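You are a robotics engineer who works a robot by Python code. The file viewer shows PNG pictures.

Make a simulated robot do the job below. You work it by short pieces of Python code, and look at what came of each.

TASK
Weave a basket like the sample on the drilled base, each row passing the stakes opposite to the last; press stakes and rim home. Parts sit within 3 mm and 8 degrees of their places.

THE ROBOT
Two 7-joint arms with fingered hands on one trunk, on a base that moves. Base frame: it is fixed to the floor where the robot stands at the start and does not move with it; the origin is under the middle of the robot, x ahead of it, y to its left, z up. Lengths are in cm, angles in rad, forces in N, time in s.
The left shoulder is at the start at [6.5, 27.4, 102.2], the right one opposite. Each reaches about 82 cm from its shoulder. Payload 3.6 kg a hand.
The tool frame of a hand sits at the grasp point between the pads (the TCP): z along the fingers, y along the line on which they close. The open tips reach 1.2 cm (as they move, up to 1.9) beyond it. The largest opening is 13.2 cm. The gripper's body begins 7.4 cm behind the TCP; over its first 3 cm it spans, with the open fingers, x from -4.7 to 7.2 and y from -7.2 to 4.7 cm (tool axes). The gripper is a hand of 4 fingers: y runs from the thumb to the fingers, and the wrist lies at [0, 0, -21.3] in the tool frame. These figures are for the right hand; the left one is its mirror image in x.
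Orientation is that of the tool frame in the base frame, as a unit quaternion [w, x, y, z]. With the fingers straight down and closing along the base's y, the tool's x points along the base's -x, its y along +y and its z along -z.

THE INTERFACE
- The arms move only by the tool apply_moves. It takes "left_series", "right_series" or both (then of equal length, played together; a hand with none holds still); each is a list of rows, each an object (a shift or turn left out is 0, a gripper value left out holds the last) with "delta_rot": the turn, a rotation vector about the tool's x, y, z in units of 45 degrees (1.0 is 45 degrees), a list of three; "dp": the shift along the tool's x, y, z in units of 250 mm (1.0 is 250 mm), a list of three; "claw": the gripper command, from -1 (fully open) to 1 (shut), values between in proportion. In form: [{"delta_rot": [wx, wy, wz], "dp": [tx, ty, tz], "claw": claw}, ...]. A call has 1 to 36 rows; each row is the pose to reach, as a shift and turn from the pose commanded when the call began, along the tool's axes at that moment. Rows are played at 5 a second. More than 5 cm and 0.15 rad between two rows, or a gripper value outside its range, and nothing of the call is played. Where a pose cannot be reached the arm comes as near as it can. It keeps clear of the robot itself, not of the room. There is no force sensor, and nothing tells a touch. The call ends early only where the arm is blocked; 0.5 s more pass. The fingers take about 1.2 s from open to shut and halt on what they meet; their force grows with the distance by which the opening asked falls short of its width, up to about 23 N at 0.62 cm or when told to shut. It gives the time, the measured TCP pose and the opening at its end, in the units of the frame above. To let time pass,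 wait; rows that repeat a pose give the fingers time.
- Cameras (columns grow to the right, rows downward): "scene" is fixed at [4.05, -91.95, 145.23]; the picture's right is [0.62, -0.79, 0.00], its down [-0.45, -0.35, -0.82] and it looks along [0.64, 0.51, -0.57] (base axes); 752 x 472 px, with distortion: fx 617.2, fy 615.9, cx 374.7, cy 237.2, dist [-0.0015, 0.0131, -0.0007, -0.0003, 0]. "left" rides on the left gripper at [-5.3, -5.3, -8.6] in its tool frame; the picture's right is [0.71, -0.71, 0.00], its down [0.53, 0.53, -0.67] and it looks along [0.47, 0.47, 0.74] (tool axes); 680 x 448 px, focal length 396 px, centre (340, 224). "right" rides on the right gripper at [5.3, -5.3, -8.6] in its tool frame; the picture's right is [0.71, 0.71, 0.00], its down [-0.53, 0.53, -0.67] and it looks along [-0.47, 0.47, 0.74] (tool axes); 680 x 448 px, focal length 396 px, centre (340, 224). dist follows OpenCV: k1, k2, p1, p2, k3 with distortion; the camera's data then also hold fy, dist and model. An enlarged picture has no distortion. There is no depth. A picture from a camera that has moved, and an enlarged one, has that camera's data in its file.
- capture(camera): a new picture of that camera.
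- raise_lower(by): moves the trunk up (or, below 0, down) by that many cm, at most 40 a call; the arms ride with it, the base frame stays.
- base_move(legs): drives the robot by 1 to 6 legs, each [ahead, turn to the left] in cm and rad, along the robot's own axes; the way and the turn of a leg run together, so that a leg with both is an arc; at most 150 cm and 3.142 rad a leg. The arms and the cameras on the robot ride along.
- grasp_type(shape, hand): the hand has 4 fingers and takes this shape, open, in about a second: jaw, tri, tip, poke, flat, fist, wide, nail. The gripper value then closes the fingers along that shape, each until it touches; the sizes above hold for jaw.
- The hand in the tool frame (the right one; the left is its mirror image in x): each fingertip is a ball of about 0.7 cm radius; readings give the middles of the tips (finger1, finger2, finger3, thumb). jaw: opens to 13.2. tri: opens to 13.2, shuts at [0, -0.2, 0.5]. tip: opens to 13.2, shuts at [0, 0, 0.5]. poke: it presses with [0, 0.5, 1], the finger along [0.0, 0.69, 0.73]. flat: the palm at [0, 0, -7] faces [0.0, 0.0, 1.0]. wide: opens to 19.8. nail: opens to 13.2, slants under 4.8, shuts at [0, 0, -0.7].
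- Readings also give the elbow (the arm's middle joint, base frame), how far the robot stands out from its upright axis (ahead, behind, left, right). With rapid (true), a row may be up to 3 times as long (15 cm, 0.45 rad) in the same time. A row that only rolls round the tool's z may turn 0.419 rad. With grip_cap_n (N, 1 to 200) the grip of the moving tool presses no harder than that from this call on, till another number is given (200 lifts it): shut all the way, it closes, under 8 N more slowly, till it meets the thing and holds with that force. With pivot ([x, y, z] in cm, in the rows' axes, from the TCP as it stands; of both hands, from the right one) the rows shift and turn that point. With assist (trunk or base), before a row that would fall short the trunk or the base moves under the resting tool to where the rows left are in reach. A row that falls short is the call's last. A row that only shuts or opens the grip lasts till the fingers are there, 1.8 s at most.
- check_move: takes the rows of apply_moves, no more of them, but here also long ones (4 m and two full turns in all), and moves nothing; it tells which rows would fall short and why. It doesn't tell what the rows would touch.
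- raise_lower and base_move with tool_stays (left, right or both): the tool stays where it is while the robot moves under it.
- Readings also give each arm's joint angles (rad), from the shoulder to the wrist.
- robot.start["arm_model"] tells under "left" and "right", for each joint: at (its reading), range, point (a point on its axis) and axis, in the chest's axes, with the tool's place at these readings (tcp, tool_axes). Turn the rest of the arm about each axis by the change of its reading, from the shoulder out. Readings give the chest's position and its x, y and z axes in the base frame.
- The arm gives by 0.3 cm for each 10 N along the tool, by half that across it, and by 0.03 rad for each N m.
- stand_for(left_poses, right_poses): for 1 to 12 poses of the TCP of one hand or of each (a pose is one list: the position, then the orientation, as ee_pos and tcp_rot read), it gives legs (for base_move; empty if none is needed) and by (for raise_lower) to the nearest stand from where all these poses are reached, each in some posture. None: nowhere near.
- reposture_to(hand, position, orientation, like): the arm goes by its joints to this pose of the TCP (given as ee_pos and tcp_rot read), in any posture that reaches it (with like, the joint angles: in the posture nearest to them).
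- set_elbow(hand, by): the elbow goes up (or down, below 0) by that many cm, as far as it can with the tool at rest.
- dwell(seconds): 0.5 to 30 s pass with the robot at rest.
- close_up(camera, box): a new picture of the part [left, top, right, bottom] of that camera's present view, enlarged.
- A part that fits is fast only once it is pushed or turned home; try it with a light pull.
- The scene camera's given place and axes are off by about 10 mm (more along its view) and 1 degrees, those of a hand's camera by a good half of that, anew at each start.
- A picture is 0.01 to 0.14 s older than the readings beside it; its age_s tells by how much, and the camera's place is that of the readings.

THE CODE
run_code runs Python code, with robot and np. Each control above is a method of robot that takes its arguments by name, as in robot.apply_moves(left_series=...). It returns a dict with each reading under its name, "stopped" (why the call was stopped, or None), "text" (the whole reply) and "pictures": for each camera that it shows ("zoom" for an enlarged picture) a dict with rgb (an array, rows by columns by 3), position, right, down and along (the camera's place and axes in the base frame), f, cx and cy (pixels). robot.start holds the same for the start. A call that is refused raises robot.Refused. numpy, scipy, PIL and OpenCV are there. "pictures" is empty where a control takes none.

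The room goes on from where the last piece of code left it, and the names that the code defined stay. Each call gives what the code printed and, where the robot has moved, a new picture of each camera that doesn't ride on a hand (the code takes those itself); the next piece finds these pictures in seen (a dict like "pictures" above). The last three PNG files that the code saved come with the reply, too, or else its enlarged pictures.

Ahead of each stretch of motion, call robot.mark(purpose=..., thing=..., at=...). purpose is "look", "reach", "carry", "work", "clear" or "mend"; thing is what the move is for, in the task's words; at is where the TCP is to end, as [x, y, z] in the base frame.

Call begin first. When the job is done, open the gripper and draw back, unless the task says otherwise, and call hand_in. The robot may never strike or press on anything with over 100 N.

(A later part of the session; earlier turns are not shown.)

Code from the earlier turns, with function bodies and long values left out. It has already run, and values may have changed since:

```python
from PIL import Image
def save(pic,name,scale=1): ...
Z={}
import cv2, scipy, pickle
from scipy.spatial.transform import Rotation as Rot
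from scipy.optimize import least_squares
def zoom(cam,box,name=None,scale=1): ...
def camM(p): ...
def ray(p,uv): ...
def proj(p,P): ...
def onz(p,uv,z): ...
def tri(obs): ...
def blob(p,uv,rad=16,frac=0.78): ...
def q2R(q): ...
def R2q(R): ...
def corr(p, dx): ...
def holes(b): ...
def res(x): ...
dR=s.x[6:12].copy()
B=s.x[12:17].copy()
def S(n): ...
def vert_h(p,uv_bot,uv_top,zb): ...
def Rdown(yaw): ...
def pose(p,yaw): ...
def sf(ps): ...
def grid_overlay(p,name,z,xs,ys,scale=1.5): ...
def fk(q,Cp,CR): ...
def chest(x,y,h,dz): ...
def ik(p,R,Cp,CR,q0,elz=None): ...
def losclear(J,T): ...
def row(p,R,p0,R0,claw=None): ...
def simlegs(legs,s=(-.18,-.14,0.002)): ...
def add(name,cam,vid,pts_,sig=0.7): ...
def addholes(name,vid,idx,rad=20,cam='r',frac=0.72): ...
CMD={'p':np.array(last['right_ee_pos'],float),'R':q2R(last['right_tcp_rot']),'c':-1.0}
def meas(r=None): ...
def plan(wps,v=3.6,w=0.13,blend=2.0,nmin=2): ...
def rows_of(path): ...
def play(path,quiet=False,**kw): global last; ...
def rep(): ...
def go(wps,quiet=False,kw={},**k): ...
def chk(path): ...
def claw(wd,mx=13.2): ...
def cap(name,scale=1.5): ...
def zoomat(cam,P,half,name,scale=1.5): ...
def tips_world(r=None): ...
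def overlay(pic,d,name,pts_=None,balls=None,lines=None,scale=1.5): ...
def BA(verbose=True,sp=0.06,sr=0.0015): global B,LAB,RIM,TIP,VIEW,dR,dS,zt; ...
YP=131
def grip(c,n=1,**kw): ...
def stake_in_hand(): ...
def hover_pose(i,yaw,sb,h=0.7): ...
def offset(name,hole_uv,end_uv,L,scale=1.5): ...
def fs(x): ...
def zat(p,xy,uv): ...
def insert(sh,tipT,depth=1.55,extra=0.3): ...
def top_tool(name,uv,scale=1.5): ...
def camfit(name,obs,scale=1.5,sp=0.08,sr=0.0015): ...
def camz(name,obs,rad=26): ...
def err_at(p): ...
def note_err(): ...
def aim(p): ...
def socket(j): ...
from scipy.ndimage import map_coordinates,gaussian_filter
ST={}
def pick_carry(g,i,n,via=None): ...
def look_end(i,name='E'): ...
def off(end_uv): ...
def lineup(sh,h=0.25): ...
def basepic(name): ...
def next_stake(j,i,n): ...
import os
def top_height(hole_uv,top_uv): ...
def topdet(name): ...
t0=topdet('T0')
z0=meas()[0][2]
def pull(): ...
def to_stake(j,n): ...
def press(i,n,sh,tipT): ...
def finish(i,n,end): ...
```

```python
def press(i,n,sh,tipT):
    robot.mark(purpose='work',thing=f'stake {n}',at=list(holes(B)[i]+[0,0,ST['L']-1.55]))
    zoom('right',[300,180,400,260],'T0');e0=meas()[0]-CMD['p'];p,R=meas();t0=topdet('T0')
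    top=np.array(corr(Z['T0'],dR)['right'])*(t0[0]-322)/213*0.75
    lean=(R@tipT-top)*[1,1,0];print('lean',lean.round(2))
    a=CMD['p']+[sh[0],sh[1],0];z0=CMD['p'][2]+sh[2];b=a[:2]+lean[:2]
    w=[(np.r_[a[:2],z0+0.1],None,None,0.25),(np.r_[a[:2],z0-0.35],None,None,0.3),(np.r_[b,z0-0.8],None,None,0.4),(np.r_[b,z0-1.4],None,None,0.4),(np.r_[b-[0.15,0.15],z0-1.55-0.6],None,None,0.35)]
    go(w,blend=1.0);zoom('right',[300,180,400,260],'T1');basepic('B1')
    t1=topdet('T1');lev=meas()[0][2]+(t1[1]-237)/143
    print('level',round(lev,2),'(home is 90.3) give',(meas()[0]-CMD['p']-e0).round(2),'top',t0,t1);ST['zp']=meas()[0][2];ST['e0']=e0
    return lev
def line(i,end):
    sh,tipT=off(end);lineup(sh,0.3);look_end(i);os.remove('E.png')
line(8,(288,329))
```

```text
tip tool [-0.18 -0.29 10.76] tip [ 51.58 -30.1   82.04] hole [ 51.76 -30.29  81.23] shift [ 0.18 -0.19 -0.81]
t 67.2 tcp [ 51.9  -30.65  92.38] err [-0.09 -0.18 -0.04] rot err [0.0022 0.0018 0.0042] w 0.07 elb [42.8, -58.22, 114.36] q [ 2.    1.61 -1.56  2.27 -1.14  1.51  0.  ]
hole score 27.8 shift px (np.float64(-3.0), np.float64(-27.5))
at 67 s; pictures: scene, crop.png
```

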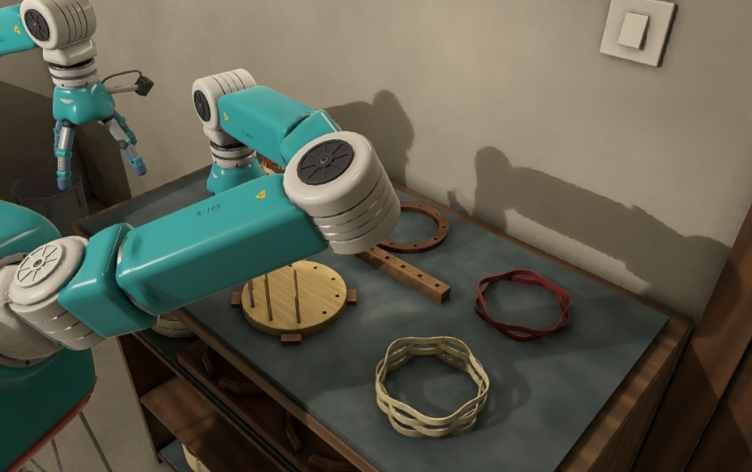

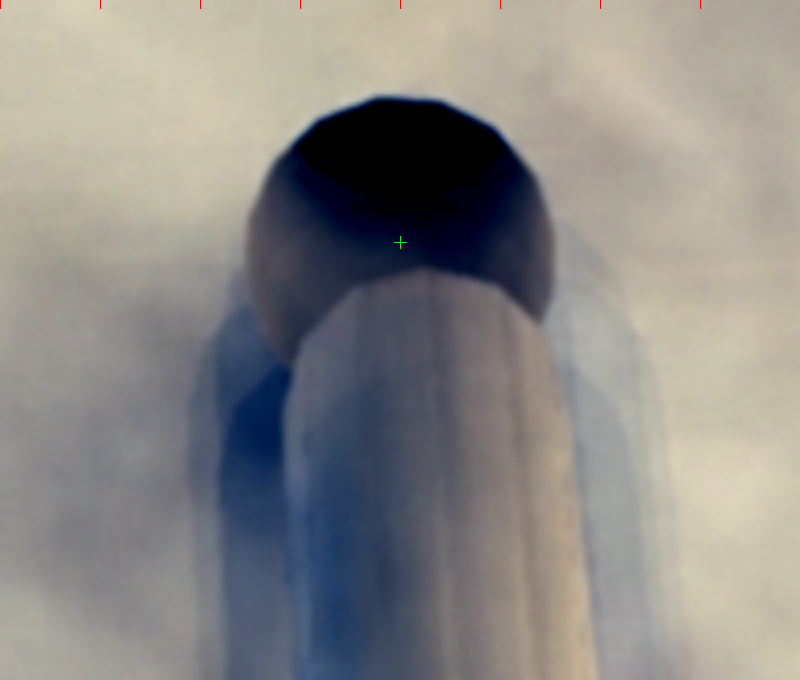

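```python
finish(8,4,(426,268))
```

```text
tip tool [-0.02 -0.26 10.76] tip [ 51.92 -30.37  81.62] hole [ 51.94 -30.29  81.23] shift [ 0.02  0.08 -0.39]
lean [-0.05  0.39 -0.  ]
t 69.5 tcp [ 51.58 -30.07  90.31] err [-0.23  0.08  0.43] rot err [ 0.0011 -0.0082  0.0042] w 0.11 elb [43.46, -58.18, 113.95] q [ 1.96  1.59 -1.57  2.3  -1.19  1.45  0.04]
level 90.53 (home is 90.3) give [-0.14  0.26  0.47] top [359 242] [341 269]
t 70.8 tcp [ 51.72 -30.21  90.71] err [-0.17 -0.12 -0.04] rot err [ 0.0018 -0.0022  0.0062] w 0.08 elb [43.13, -57.84, 114.01] q [ 1.96  1.59 -1.56  2.29 -1.18  1.47  0.03]
rose 0.4 stake slid down in the grip 0.29 [341 269] [345 228]
at 71 s; pictures: scene, pp.png
```

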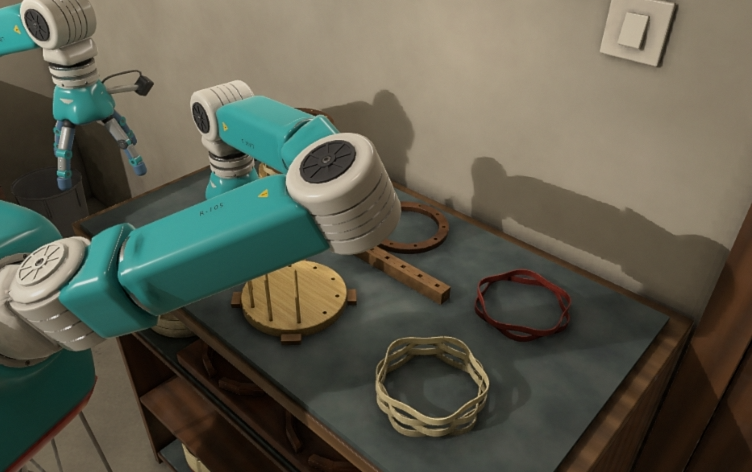

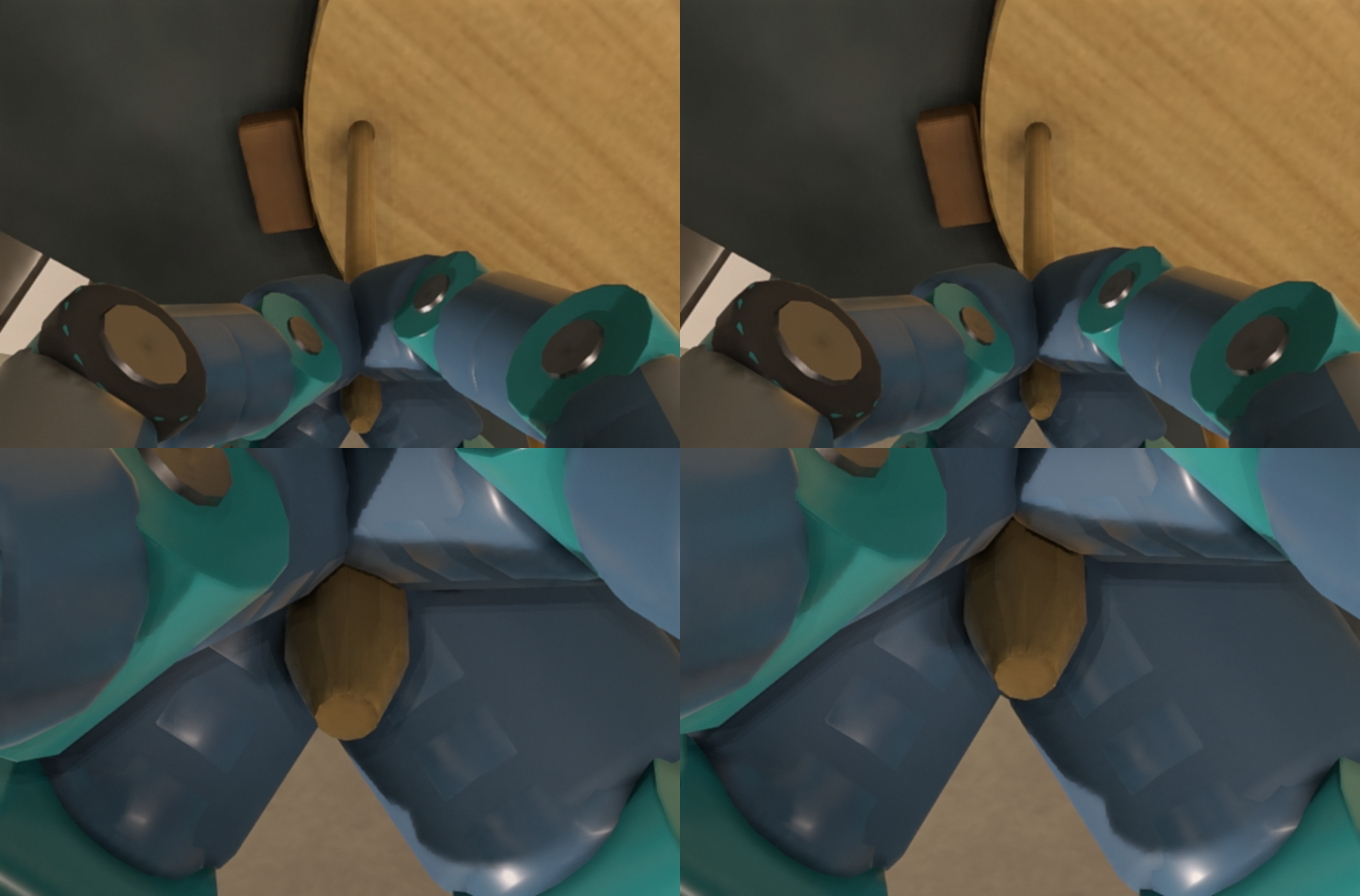

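```python
def to_stake(j,n):
    g=socket(j)-[0,0,0.75];p=CMD['p'];dn=np.array([0,0,max(0,meas()[0][2]-ST['zp'])])
    robot.mark(purpose='clear',thing=f'stake {n-1}',at=list(meas()[0]+[0,0,3]))
    play([(p-dn*.6,CMD['R'],1.0),(p-dn,CMD['R'],1.0),(p-dn,CMD['R'],claw(2.2))],quiet=True)
    robot.mark(purpose='reach',thing=f'stake {n}',at=list(g))
    go([(p+[0,0,3.6],None,None,1.8),(aim(g)+[0,0,3.6],Rdown(YP),None),(aim(g),None,None,1.5)],blend=1.6,kw=dict(grip_cap_n=12))
    note_err();print('target',g.round(2));return g
def pull():
    z=ST['zp']-ST['e0'][2]
    go([(np.r_[CMD['p'][:2]+[0.08,0.06],z],None,None,0.35),(np.r_[CMD['p'][:2]+[0.08,0.06],z+0.3],None,None,0.25)],blend=0.5,kw=dict(grip_cap_n=1.5))
    basepic('B2');print('rose',round(meas()[0][2]-ST['zp'],2))
    Image.fromarray(np.hstack([Z['B1']['rgb'],Z['B2']['rgb']])).save('pp.png')
    for f in('T0','T1','T2','B1','B2'):
        if os.path.exists(f+'.png'):os.remove(f+'.png')
next_stake(5,4,5)
```

```text
t 75.4 tcp [ 71.5  -39.26  90.19] err [-0.23  0.07 -0.2 ] rot err [-0.0026 -0.001   0.0039] w 2.18 elb [47.27, -54.68, 112.05] q [ 1.84  1.44 -1.68  1.46 -1.23  1.52 -0.05]
target [ 71.78 -39.35  90.25]
gripped at [ 71.91 -39.4   90.31] w 0.18 L 10.73
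t 79.8 tcp [ 54.96 -43.11  93.1 ] err [-0.08  0.01  0.01] rot err [-0.0017 -0.0036  0.0057] w 0.14 elb [35.2, -63.84, 111.72] q [ 1.92  1.93 -1.56  2.14 -1.2   1.62  0.19]
hole score 30.0 shift px (np.float64(7.5), np.float64(4.0))
at 80 s; pictures: scene, E.png, crop.png
```

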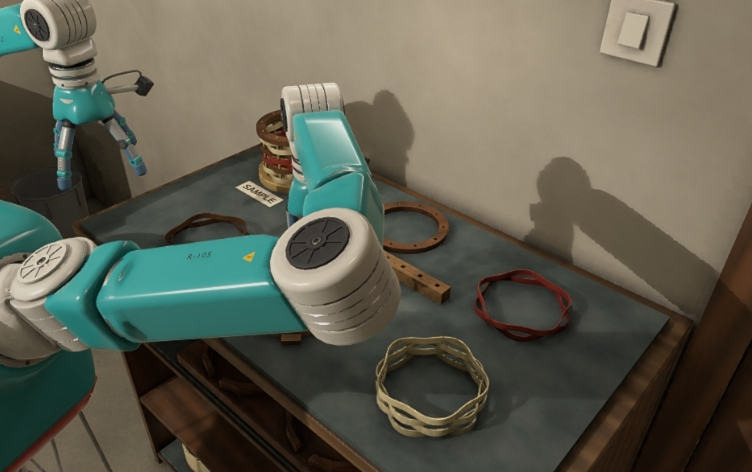

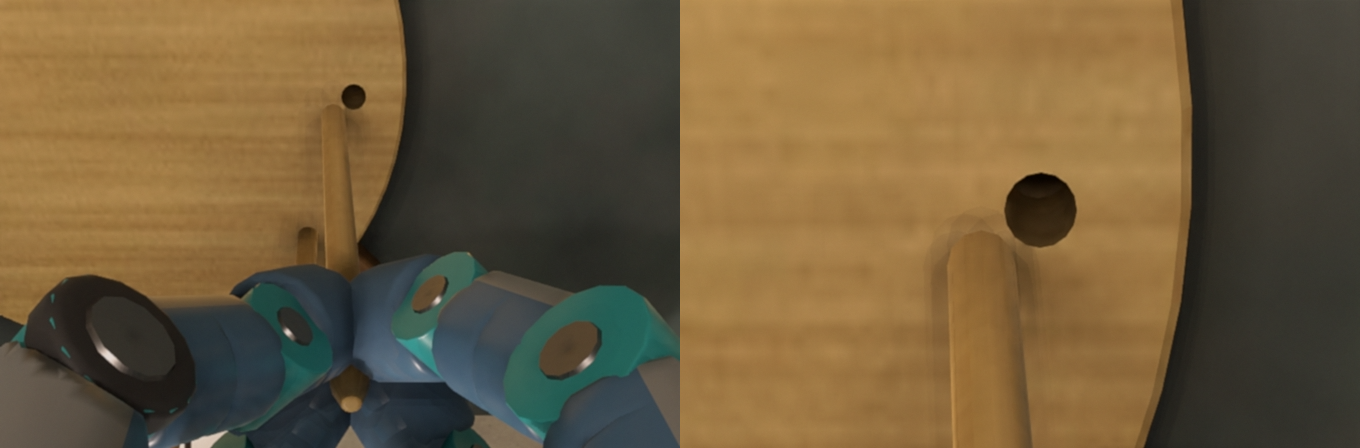

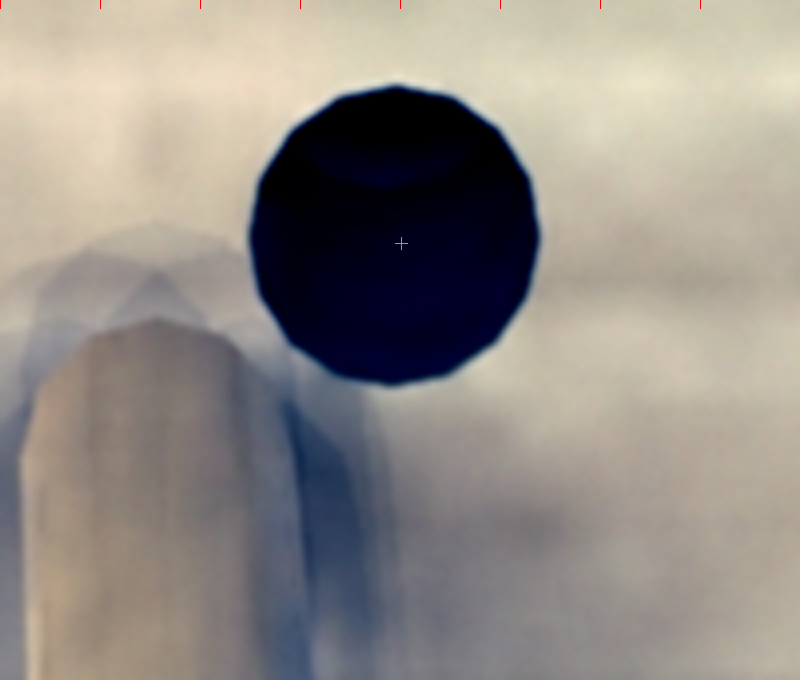

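```python
line(4,(160,322))
```

```text
tip tool [-0.17 -0.17 10.73] tip [ 55.02 -42.88  82.37] hole [ 54.9  -43.43  81.23] shift [-0.11 -0.55 -1.14]
t 81.1 tcp [ 54.74 -43.74  92.13] err [-0.19 -0.07 -0.12] rot err [-0.0017 -0.0036  0.0057] w 0.14 elb [34.64, -64.49, 111.5] q [ 1.9   1.95 -1.57  2.15 -1.21  1.61  0.18]
hole score 30.0 shift px (np.float64(1.0), np.float64(-2.5))
at 81 s; pictures: scene, crop.png
```

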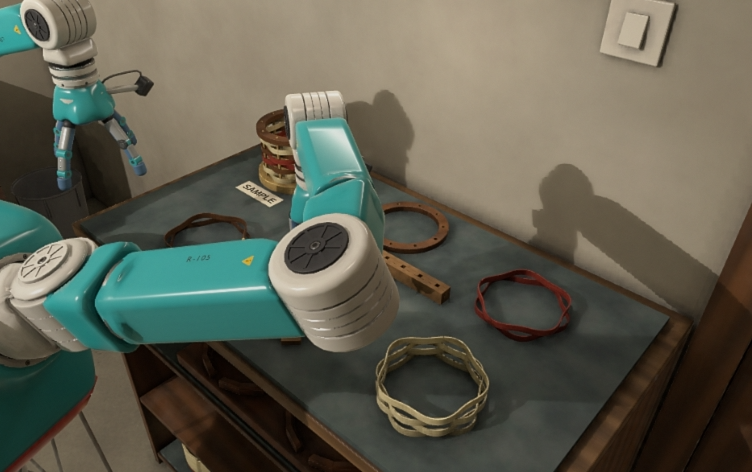

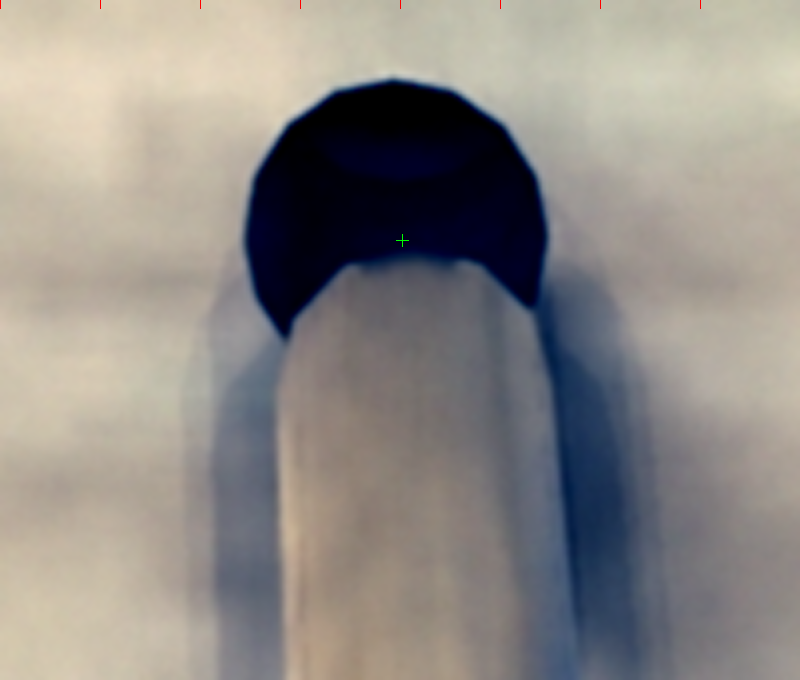

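```python
finish(4,5,(416,250))
```

```text
tip tool [-0.22 -0.31 10.73] tip [ 54.87 -43.39  81.4 ] hole [ 54.97 -43.37  81.23] shift [ 0.1   0.02 -0.17]
lean [ 0.13  0.33 -0.  ]
t 83.4 tcp [ 55.01 -43.58  90.61] err [ 0.   -0.11  0.67] rot err [-0.0023 -0.0099  0.0057] w 0.19 elb [34.46, -64.36, 111.69] q [ 1.85  1.95 -1.58  2.17 -1.24  1.55  0.18]
level 90.53 (home is 90.3) give [ 0.2  -0.04  0.8 ] top [316 204] [317 226]
t 84.7 tcp [ 55.08 -43.57  91.01] err [-0.01 -0.16 -0.02] rot err [-0.0035 -0.0028  0.0057] w 0.13 elb [34.62, -64.33, 111.53] q [ 1.86  1.94 -1.57  2.16 -1.23  1.57  0.18]
rose 0.4
at 85 s; pictures: scene, pp.png
```

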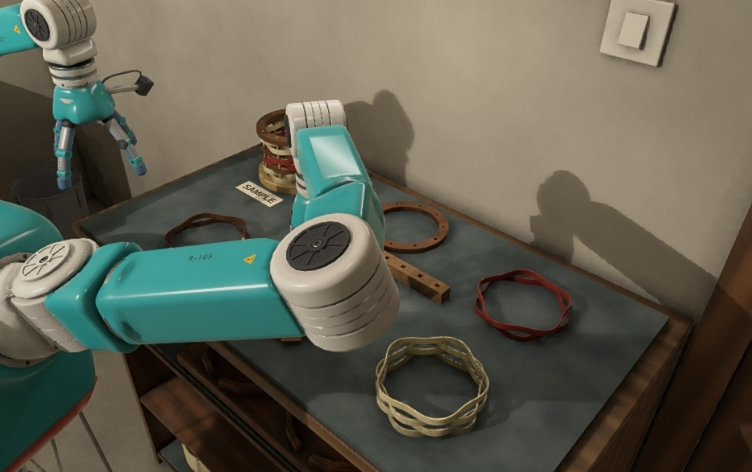

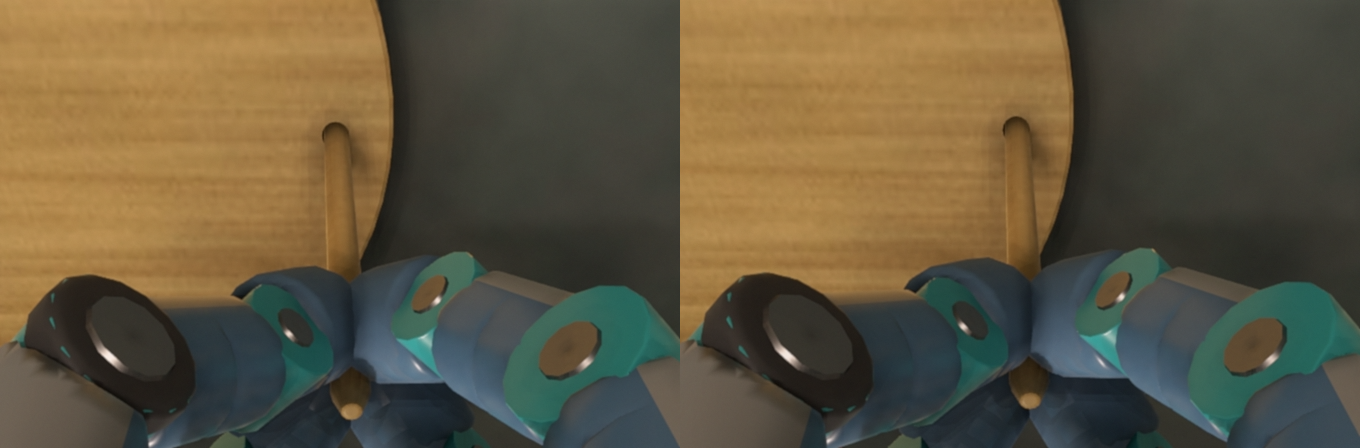

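```python
def flow(a,b,box,s=1.2):
    x0,y0,x1,y1=box
    def prep(p):
        g=np.log(np.asarray(p['rgb']).astype(np.float32).mean(2)+5);return (gaussian_filter(g,s)-gaussian_filter(g,14)).astype(np.float32)
    A,Bb=prep(a),prep(b);m=14
    r=cv2.matchTemplate(Bb[y0-m:y1+m,x0-m:x1+m],A[y0:y1,x0:x1],cv2.TM_CCOEFF_NORMED)
    r2=cv2.resize(r,None,fx=8,fy=8,interpolation=cv2.INTER_CUBIC);y,x=np.unravel_index(r2.argmax(),r2.shape)
    return np.round([(x+.5)/8-.5-m,(y+.5)/8-.5-m,r.max()],2)
for box in[(450,40,640,220),(450,20,560,120),(540,100,660,220),(230,40,310,220),(30,40,150,220),(315,110,355,135)]:print(box,flow(Z['B1'],Z['B2'],box,2 if box[0]>400 else 1.2))
```

```text
(450, 40, 640, 220) [-1.19 -7.06  0.9 ]
(450, 20, 560, 120) [ 0.44 -7.56  0.87]
(540, 100, 660, 220) [-1.69 -7.56  0.91]
(230, 40, 310, 220) [ 1.31 -6.31  0.97]
(30, 40, 150, 220) [ 3.56 -6.56  0.97]
(315, 110, 355, 135) [ 0.56 -5.56  0.99]
at 85 s; pictures: none, as the robot has not moved
```

```python
Hh=onz(corr(Z['B2'],dR),(336.5,130),B[2])[0];d=(Hh-meas()[0])*[1,1,0];print(Hh,d)
zoom('right',[300,180,400,260],'T0');print(topdet('T0'))
robot.mark(purpose='mend',thing='stake 5',at=[Hh[0],Hh[1],90.35])
a=CMD['p']+d*0.7
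go([(a+[0,0,-0.3],None,None,0.2),(a+[-0.03,0,-0.8],None,None,0.3),(a+[-0.15,-0.03,-1.6],None,None,0.3)],blend=0.7,kw=dict(grip_cap_n=16))
zoom('right',[300,180,400,260],'T1');basepic('B1');print(topdet('T1'))
```

```text
[ 54.89229468 -43.3219138   81.23176305] [-0.18770532  0.2480862  -0.        ]
[313 194]
t 86.4 tcp [ 54.64 -43.23  90.38] err [-0.16  0.03  0.95] rot err [-0.0013 -0.0126  0.0057] w 0.25 elb [34.87, -64.24, 111.53] q [ 1.84  1.95 -1.57  2.19 -1.25  1.54  0.19]
[307 252]
at 86 s; pictures: scene, T0.png, T1.png, B1.png
```

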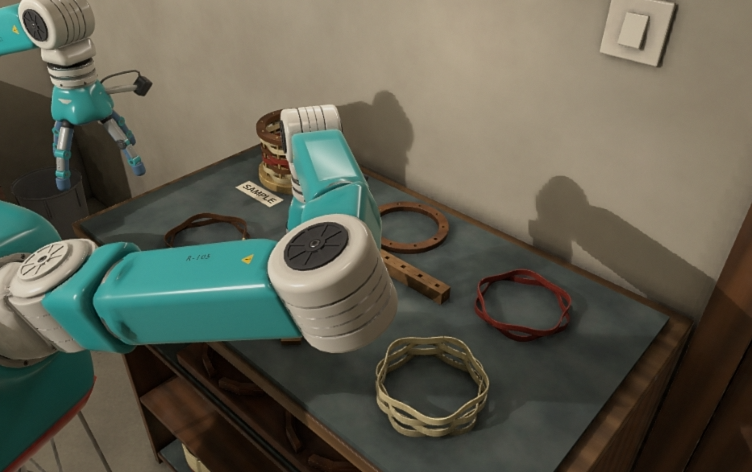

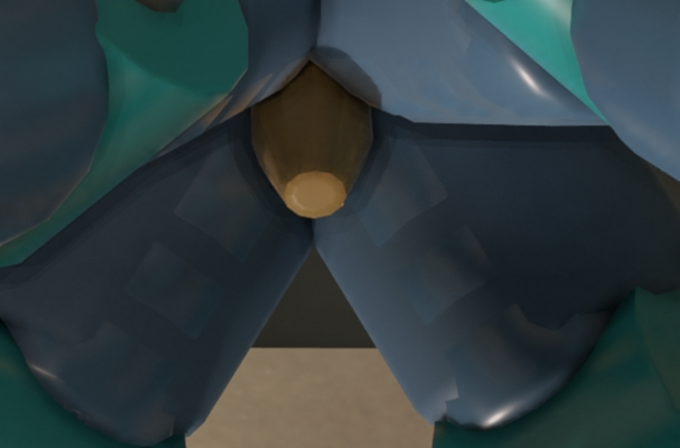

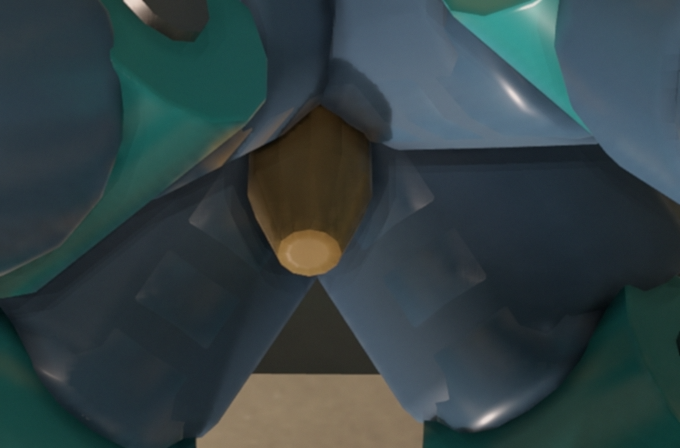

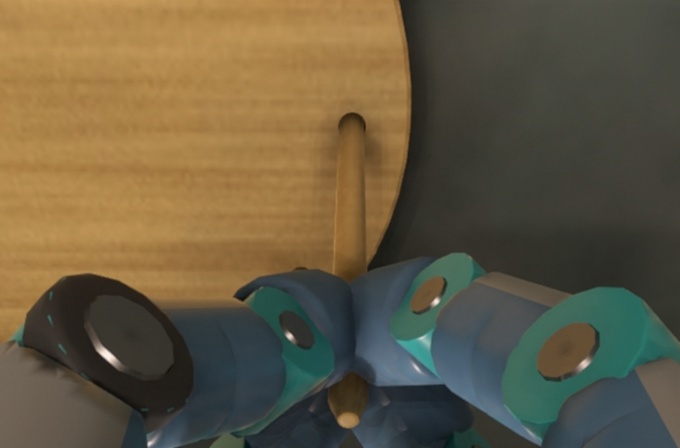

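```python
def affine_base(a,b,i):
    """how far the camera drew away from the base's top between two pictures (cm)"""
    pH=corr(a,dR);pts_=[]
    for x in range(50,640,45):
        for y in(45,90,135,180):
            P=onz(pH,(x,y),B[2])[0]
            if np.linalg.norm(P[:2]-B[:2])<5.6:
                f=flow(a,b,(x-28,y-28,x+28,y+28))
                if f[2]>.8:pts_.append((x,y,*f[:2]))
    A=np.array(pts_);P=onz(pH,A[:,:2],B[2]);uv=A[:,:2]+A[:,2:]
    dRot=Rot.from_matrix(camM(corr(a,dR))@camM(corr(b,dR)).T).as_rotvec()
    def f(d):
        q=corr(pH,d);return np.r_[((proj(q,P)-uv)/0.3).ravel(),(d[3:]-dRot)/0.01]
    s=least_squares(f,np.zeros(6),loss='soft_l1');dp=corr(pH,s.x)['position']-pH['position']
    return dp.round(2),len(A)
def pull(up=0.35,i=None):
    z=ST['zp']-ST['e0'][2]
    go([(np.r_[CMD['p'][:2]+[0.08,0.06],z],None,None,0.35),(np.r_[CMD['p'][:2]+[0.08,0.06],z+up],None,None,0.25)],blend=0.5,kw=dict(grip_cap_n=1.5))
    basepic('B2');print('hand rose',round(meas()[0][2]-ST['zp'],2),'camera rose',round(Z['B2']['position'][2]-Z['B1']['position'][2],2))
    try:print('camera moved against the base',affine_base(Z['B1'],Z['B2'],i))
    except Exception as e:print(e)
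    Image.fromarray(np.hstack([Z['B1']['rgb'],Z['B2']['rgb']])).save('pp.png')
    for f in('T0','T1','T2','B1','B2'):
        if os.path.exists(f+'.png'):os.remove(f+'.png')
ST['zp']=meas()[0][2];ST['e0']=np.array([0,0,-0.05]);pull(0.6)
```

```text
t 88.1 tcp [ 54.94 -43.49  91.04] err [ 0.06 -0.29  0.01] rot err [-0.0063  0.0007  0.0057] w 0.26 elb [34.77, -64.42, 111.66] q [ 1.85  1.94 -1.55  2.17 -1.23  1.57  0.18]
hand rose 0.66 camera rose 0.56
camera moved against the base (array([ 0.38, -0.59,  0.26]), 24)
at 88 s; pictures: scene, pp.png
```

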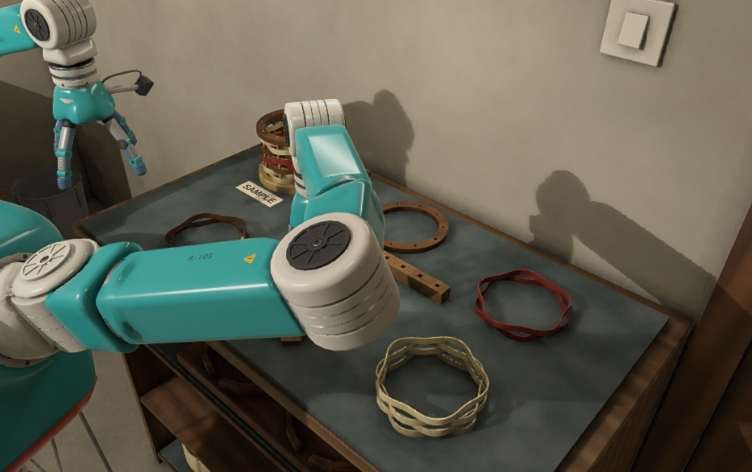

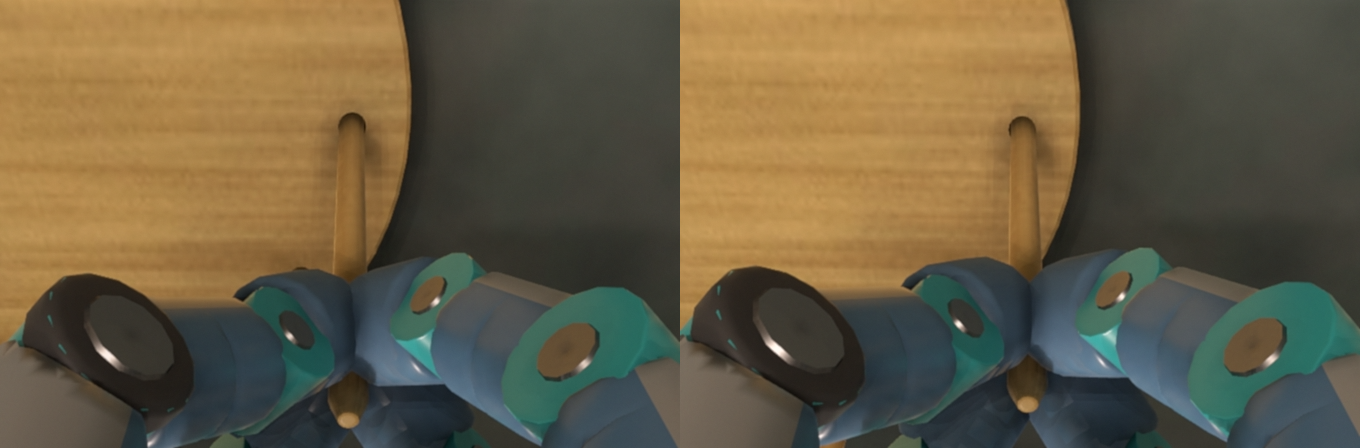

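```python
ST['zp']+=0.2
def finish(i,n,end):
    sh,tipT=off(end);assert np.linalg.norm(sh[:2])<0.25
    b=press(i,n,sh,tipT);assert b<90.7,b
    pull(0.5);ST['zp']+=0.2
next_stake(4,9,6)
```

```text
t 92.4 tcp [ 72.2  -35.92  90.3 ] err [ 0.03 -0.09 -0.13] rot err [-0.0063  0.0007  0.0039] w 2.1 elb [48.76, -53.28, 111.21] q [ 1.77  1.36 -1.54  1.44 -1.27  1.56  0.02]
target [ 72.04 -35.77  90.25]
gripped at [ 71.99 -35.79  90.4 ] w 0.06 L 10.82
t 96.6 tcp [ 55.96 -29.56  92.89] err [-0.07 -0.27 -0.14] rot err [-0.0063  0.0007  0.0057] w 0.02 elb [45.2, -56.14, 114.48] q [ 1.96  1.52 -1.52  2.1  -1.16  1.54  0.56]
hole score 26.5 shift px (np.float64(-5.0), np.float64(7.5))
at 97 s; pictures: scene, E.png, crop.png
```

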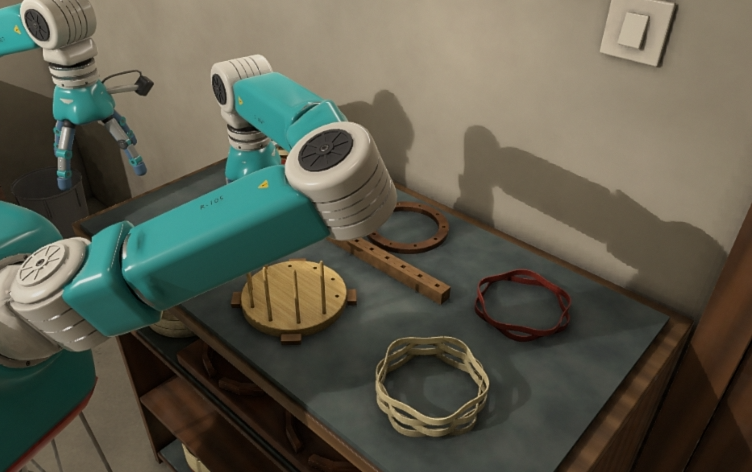

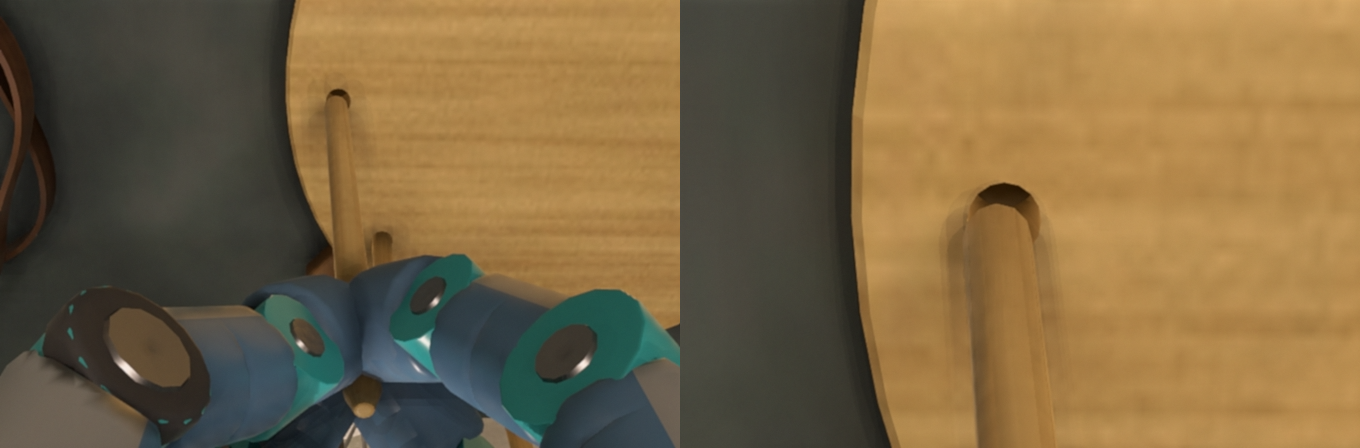

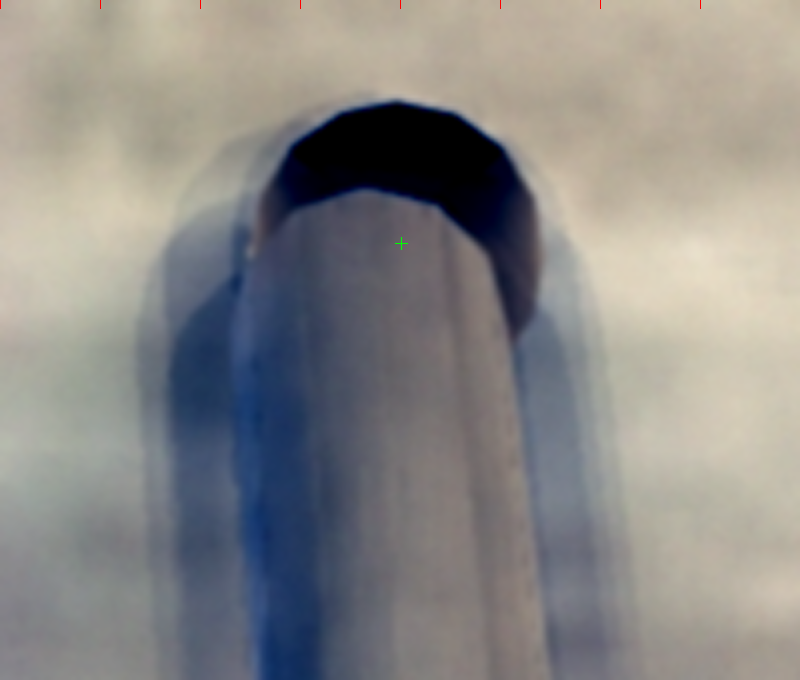

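```python
line(9,(371,188))
```

```text
tip tool [-0.11 -0.37 10.82] tip [ 56.16 -29.3   82.07] hole [ 55.89 -29.35  81.23] shift [-0.27 -0.05 -0.83]
t 97.7 tcp [ 55.68 -29.51  92.49] err [-0.08 -0.17 -0.01] rot err [-0.0063  0.0007  0.0057] w 0.07 elb [45.17, -56.54, 114.21] q [ 1.95  1.52 -1.52  2.12 -1.17  1.53  0.57]
hole score 30.0 shift px (np.float64(-12.0), np.float64(7.5))
at 98 s; pictures: scene, crop.png
```

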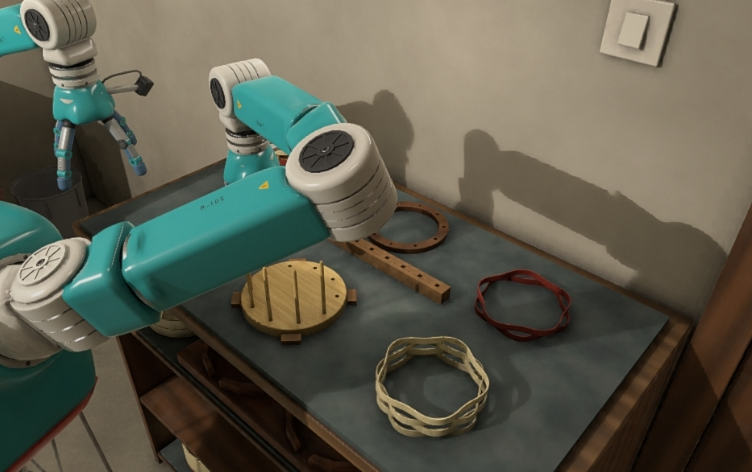

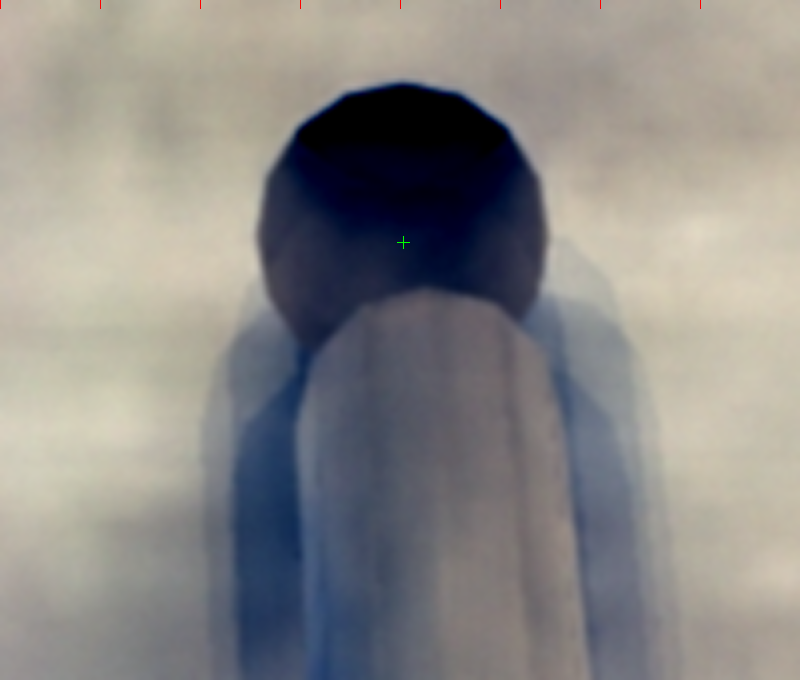

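```python
finish(9,6,(430,293))
```

```text
tip tool [-0.1  -0.25 10.82] tip [ 55.79 -29.34  81.67] hole [ 55.9  -29.29  81.23] shift [ 0.1   0.05 -0.43]
lean [ 0.12  0.28 -0.  ]
t 100.1 tcp [ 55.79 -29.3   90.45] err [-0.04 -0.15  0.53] rot err [-0.0025 -0.0055  0.0057] w 0.17 elb [45.36, -56.5, 113.28] q [ 1.9   1.51 -1.54  2.14 -1.21  1.48  0.58]
level 90.46 (home is 90.3) give [0.04 0.03 0.54] top [354 226] [402 238]
t 101.4 tcp [ 55.62 -29.24  90.73] err [-0.29 -0.15 -0.23] rot err [-0.0026 -0.001   0.0057] w 0.01 elb [45.16, -56.17, 113.49] q [ 1.91  1.51 -1.53  2.14 -1.2   1.49  0.59]
hand rose 0.28 camera rose 0.34
camera moved against the base (array([-0.06,  0.12,  0.31]), 21)
at 101 s; pictures: scene, pp.png
```

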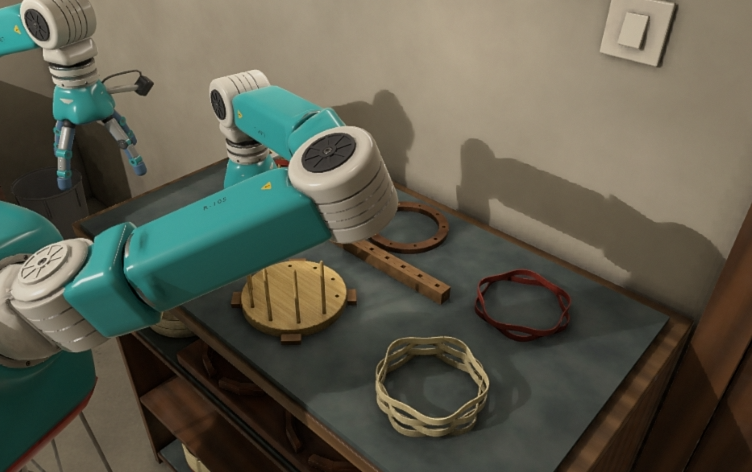

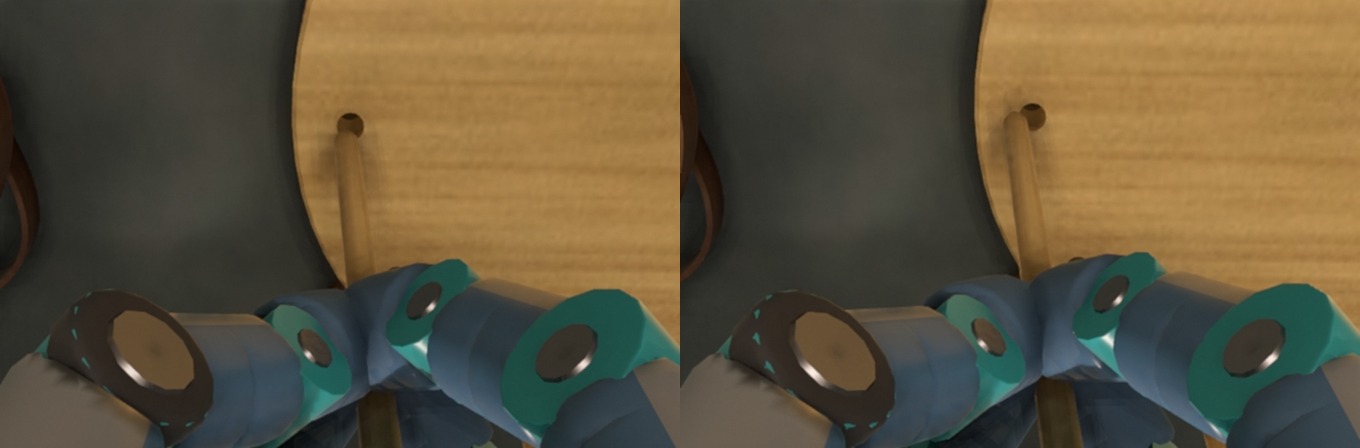

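```python
ST['L']=90.45-B[2]+0.12
robot.mark(purpose='mend',thing='stake 6',at=[55.9,-29.6,91.1])
go([(CMD['p']+[0.05,-0.3,0.3],None,None,0.25)],blend=0.5,kw=dict(grip_cap_n=12))
look_end(9);os.remove('E.png');zoomat('scene',[holes(B)[9]],12,'Es',1);cap('Ef',1)
```

```text
t 102.2 tcp [ 55.66 -29.33  91.01] err [-0.3   0.06 -0.25] rot err [-0.0026 -0.001   0.0057] w 0.04 elb [45.11, -56.32, 113.43] q [ 1.91  1.52 -1.52  2.13 -1.2   1.5   0.58]
hole score 27.9 shift px (np.float64(3.0), np.float64(7.0))
at 102 s; pictures: scene, crop.png, Es.png, Ef.png
```

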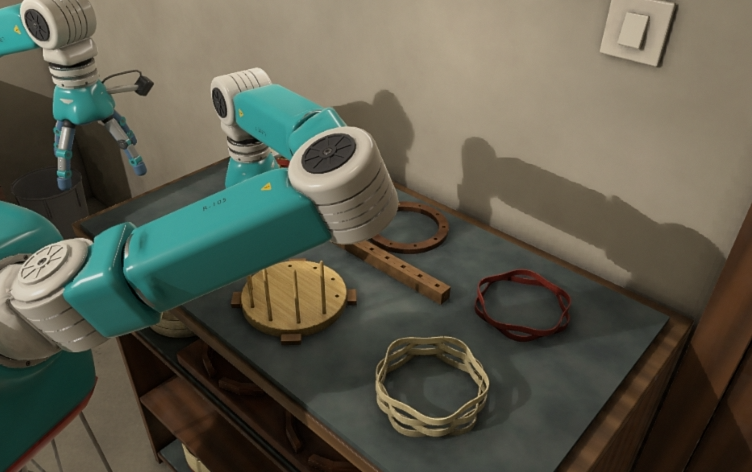

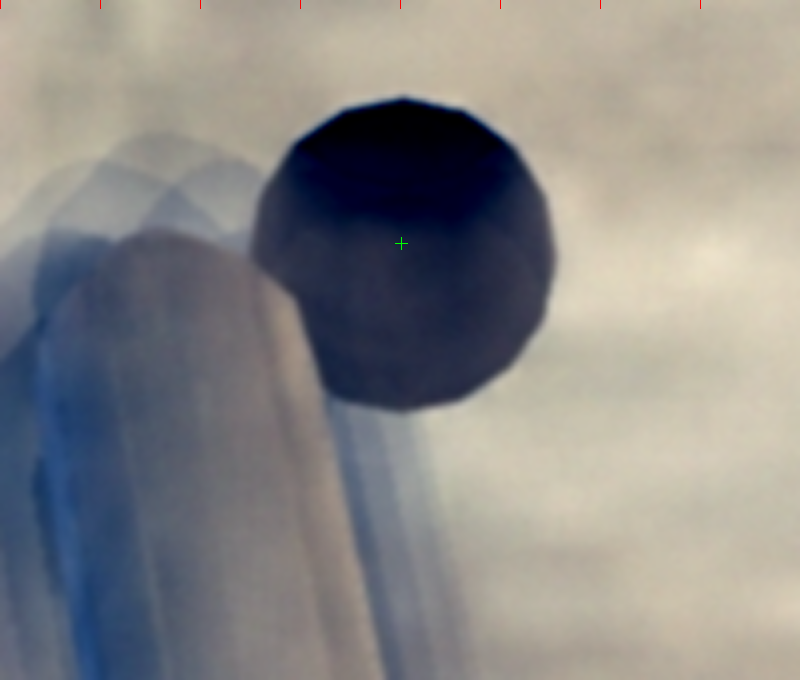

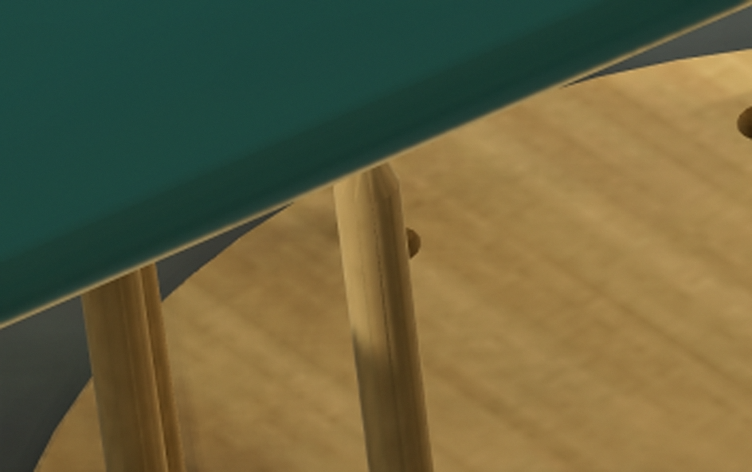

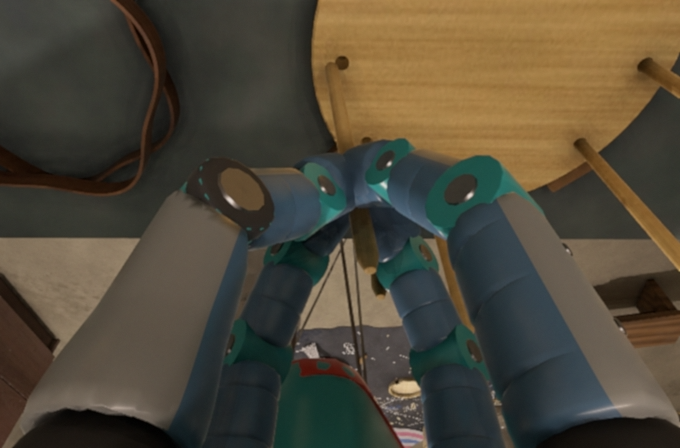

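```python
def line(i,end,h=0.2):
    sh,tipT=off(end);lineup(sh,h);look_end(i);os.remove('E.png')
line(9,(162,222))
```

```text
tip tool [-0.11 -0.54  9.34] tip [ 56.   -28.91  81.67] hole [ 55.89 -29.42  81.23] shift [-0.11 -0.51 -0.44]
t 103.2 tcp [ 55.69 -29.77  90.98] err [-0.16  0.13 -0.04] rot err [-0.0026 -0.001   0.0057] w 0.04 elb [44.56, -56.88, 113.52] q [ 1.91  1.53 -1.52  2.14 -1.2   1.5   0.57]
hole score 29.7 shift px (np.float64(-3.5), np.float64(-2.0))
at 103 s; pictures: scene, crop.png
```

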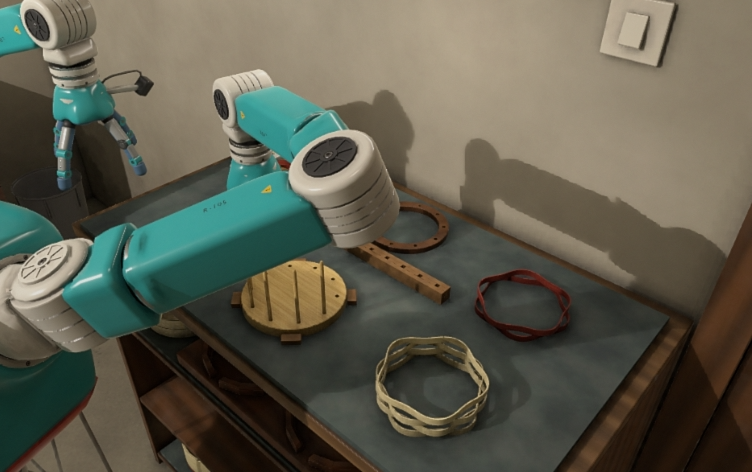

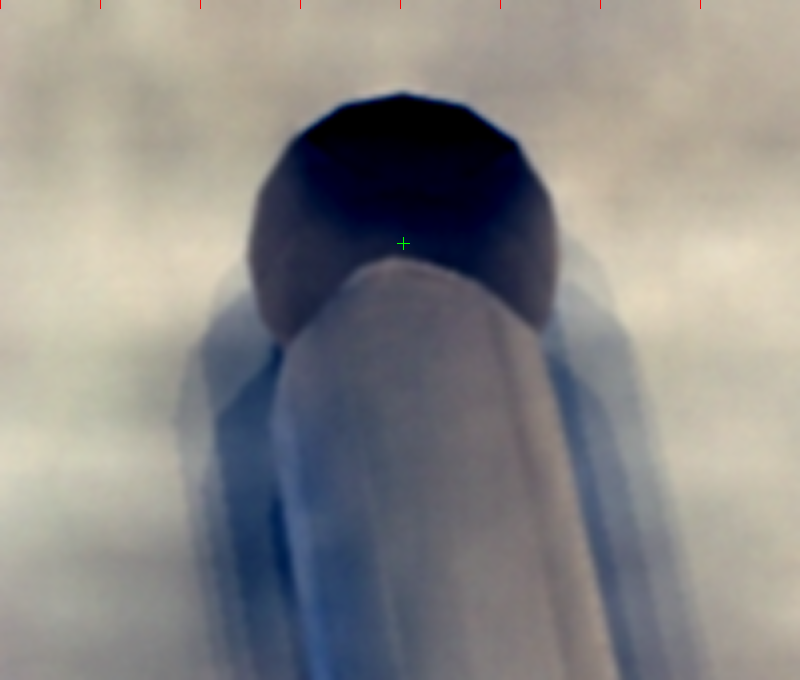

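```python
def enter(i,end,depth=0.45):
    sh,tipT=off(end);assert np.linalg.norm(sh[:2])<0.25
    ST['tipT']=tipT;ST['e0']=meas()[0]-CMD['p']
    u=-np.array(Z['E']['along'])*[1,1,0];u/=np.linalg.norm(u)
    a=CMD['p']+[sh[0],sh[1],0]+0.04*u;ST['z0']=CMD['p'][2]+sh[2]
    go([(np.r_[a[:2],ST['z0']+0.1],None,None,0.25),(np.r_[a[:2],ST['z0']-depth],None,None,0.25)],blend=0.5)
    look_end(i);os.remove('E.png')
enter(9,(403,256));cap('Ef',1)
```

```text
tip tool [-0.14 -0.47  9.34] tip [ 55.97 -29.38  81.64] hole [ 55.97 -29.37  81.23] shift [ 0.01  0.   -0.41]
t 104.4 tcp [ 55.66 -30.01  90.06] err [-0.24 -0.11 -0.1 ] rot err [-0.0026 -0.001   0.0057] w 0.04 elb [44.75, -56.97, 113.21] q [ 1.89  1.53 -1.53  2.15 -1.22  1.48  0.57]
hole score 21.9 shift px (np.float64(8.0), np.float64(-3.0))
at 104 s; pictures: scene, crop.png, Ef.png
```

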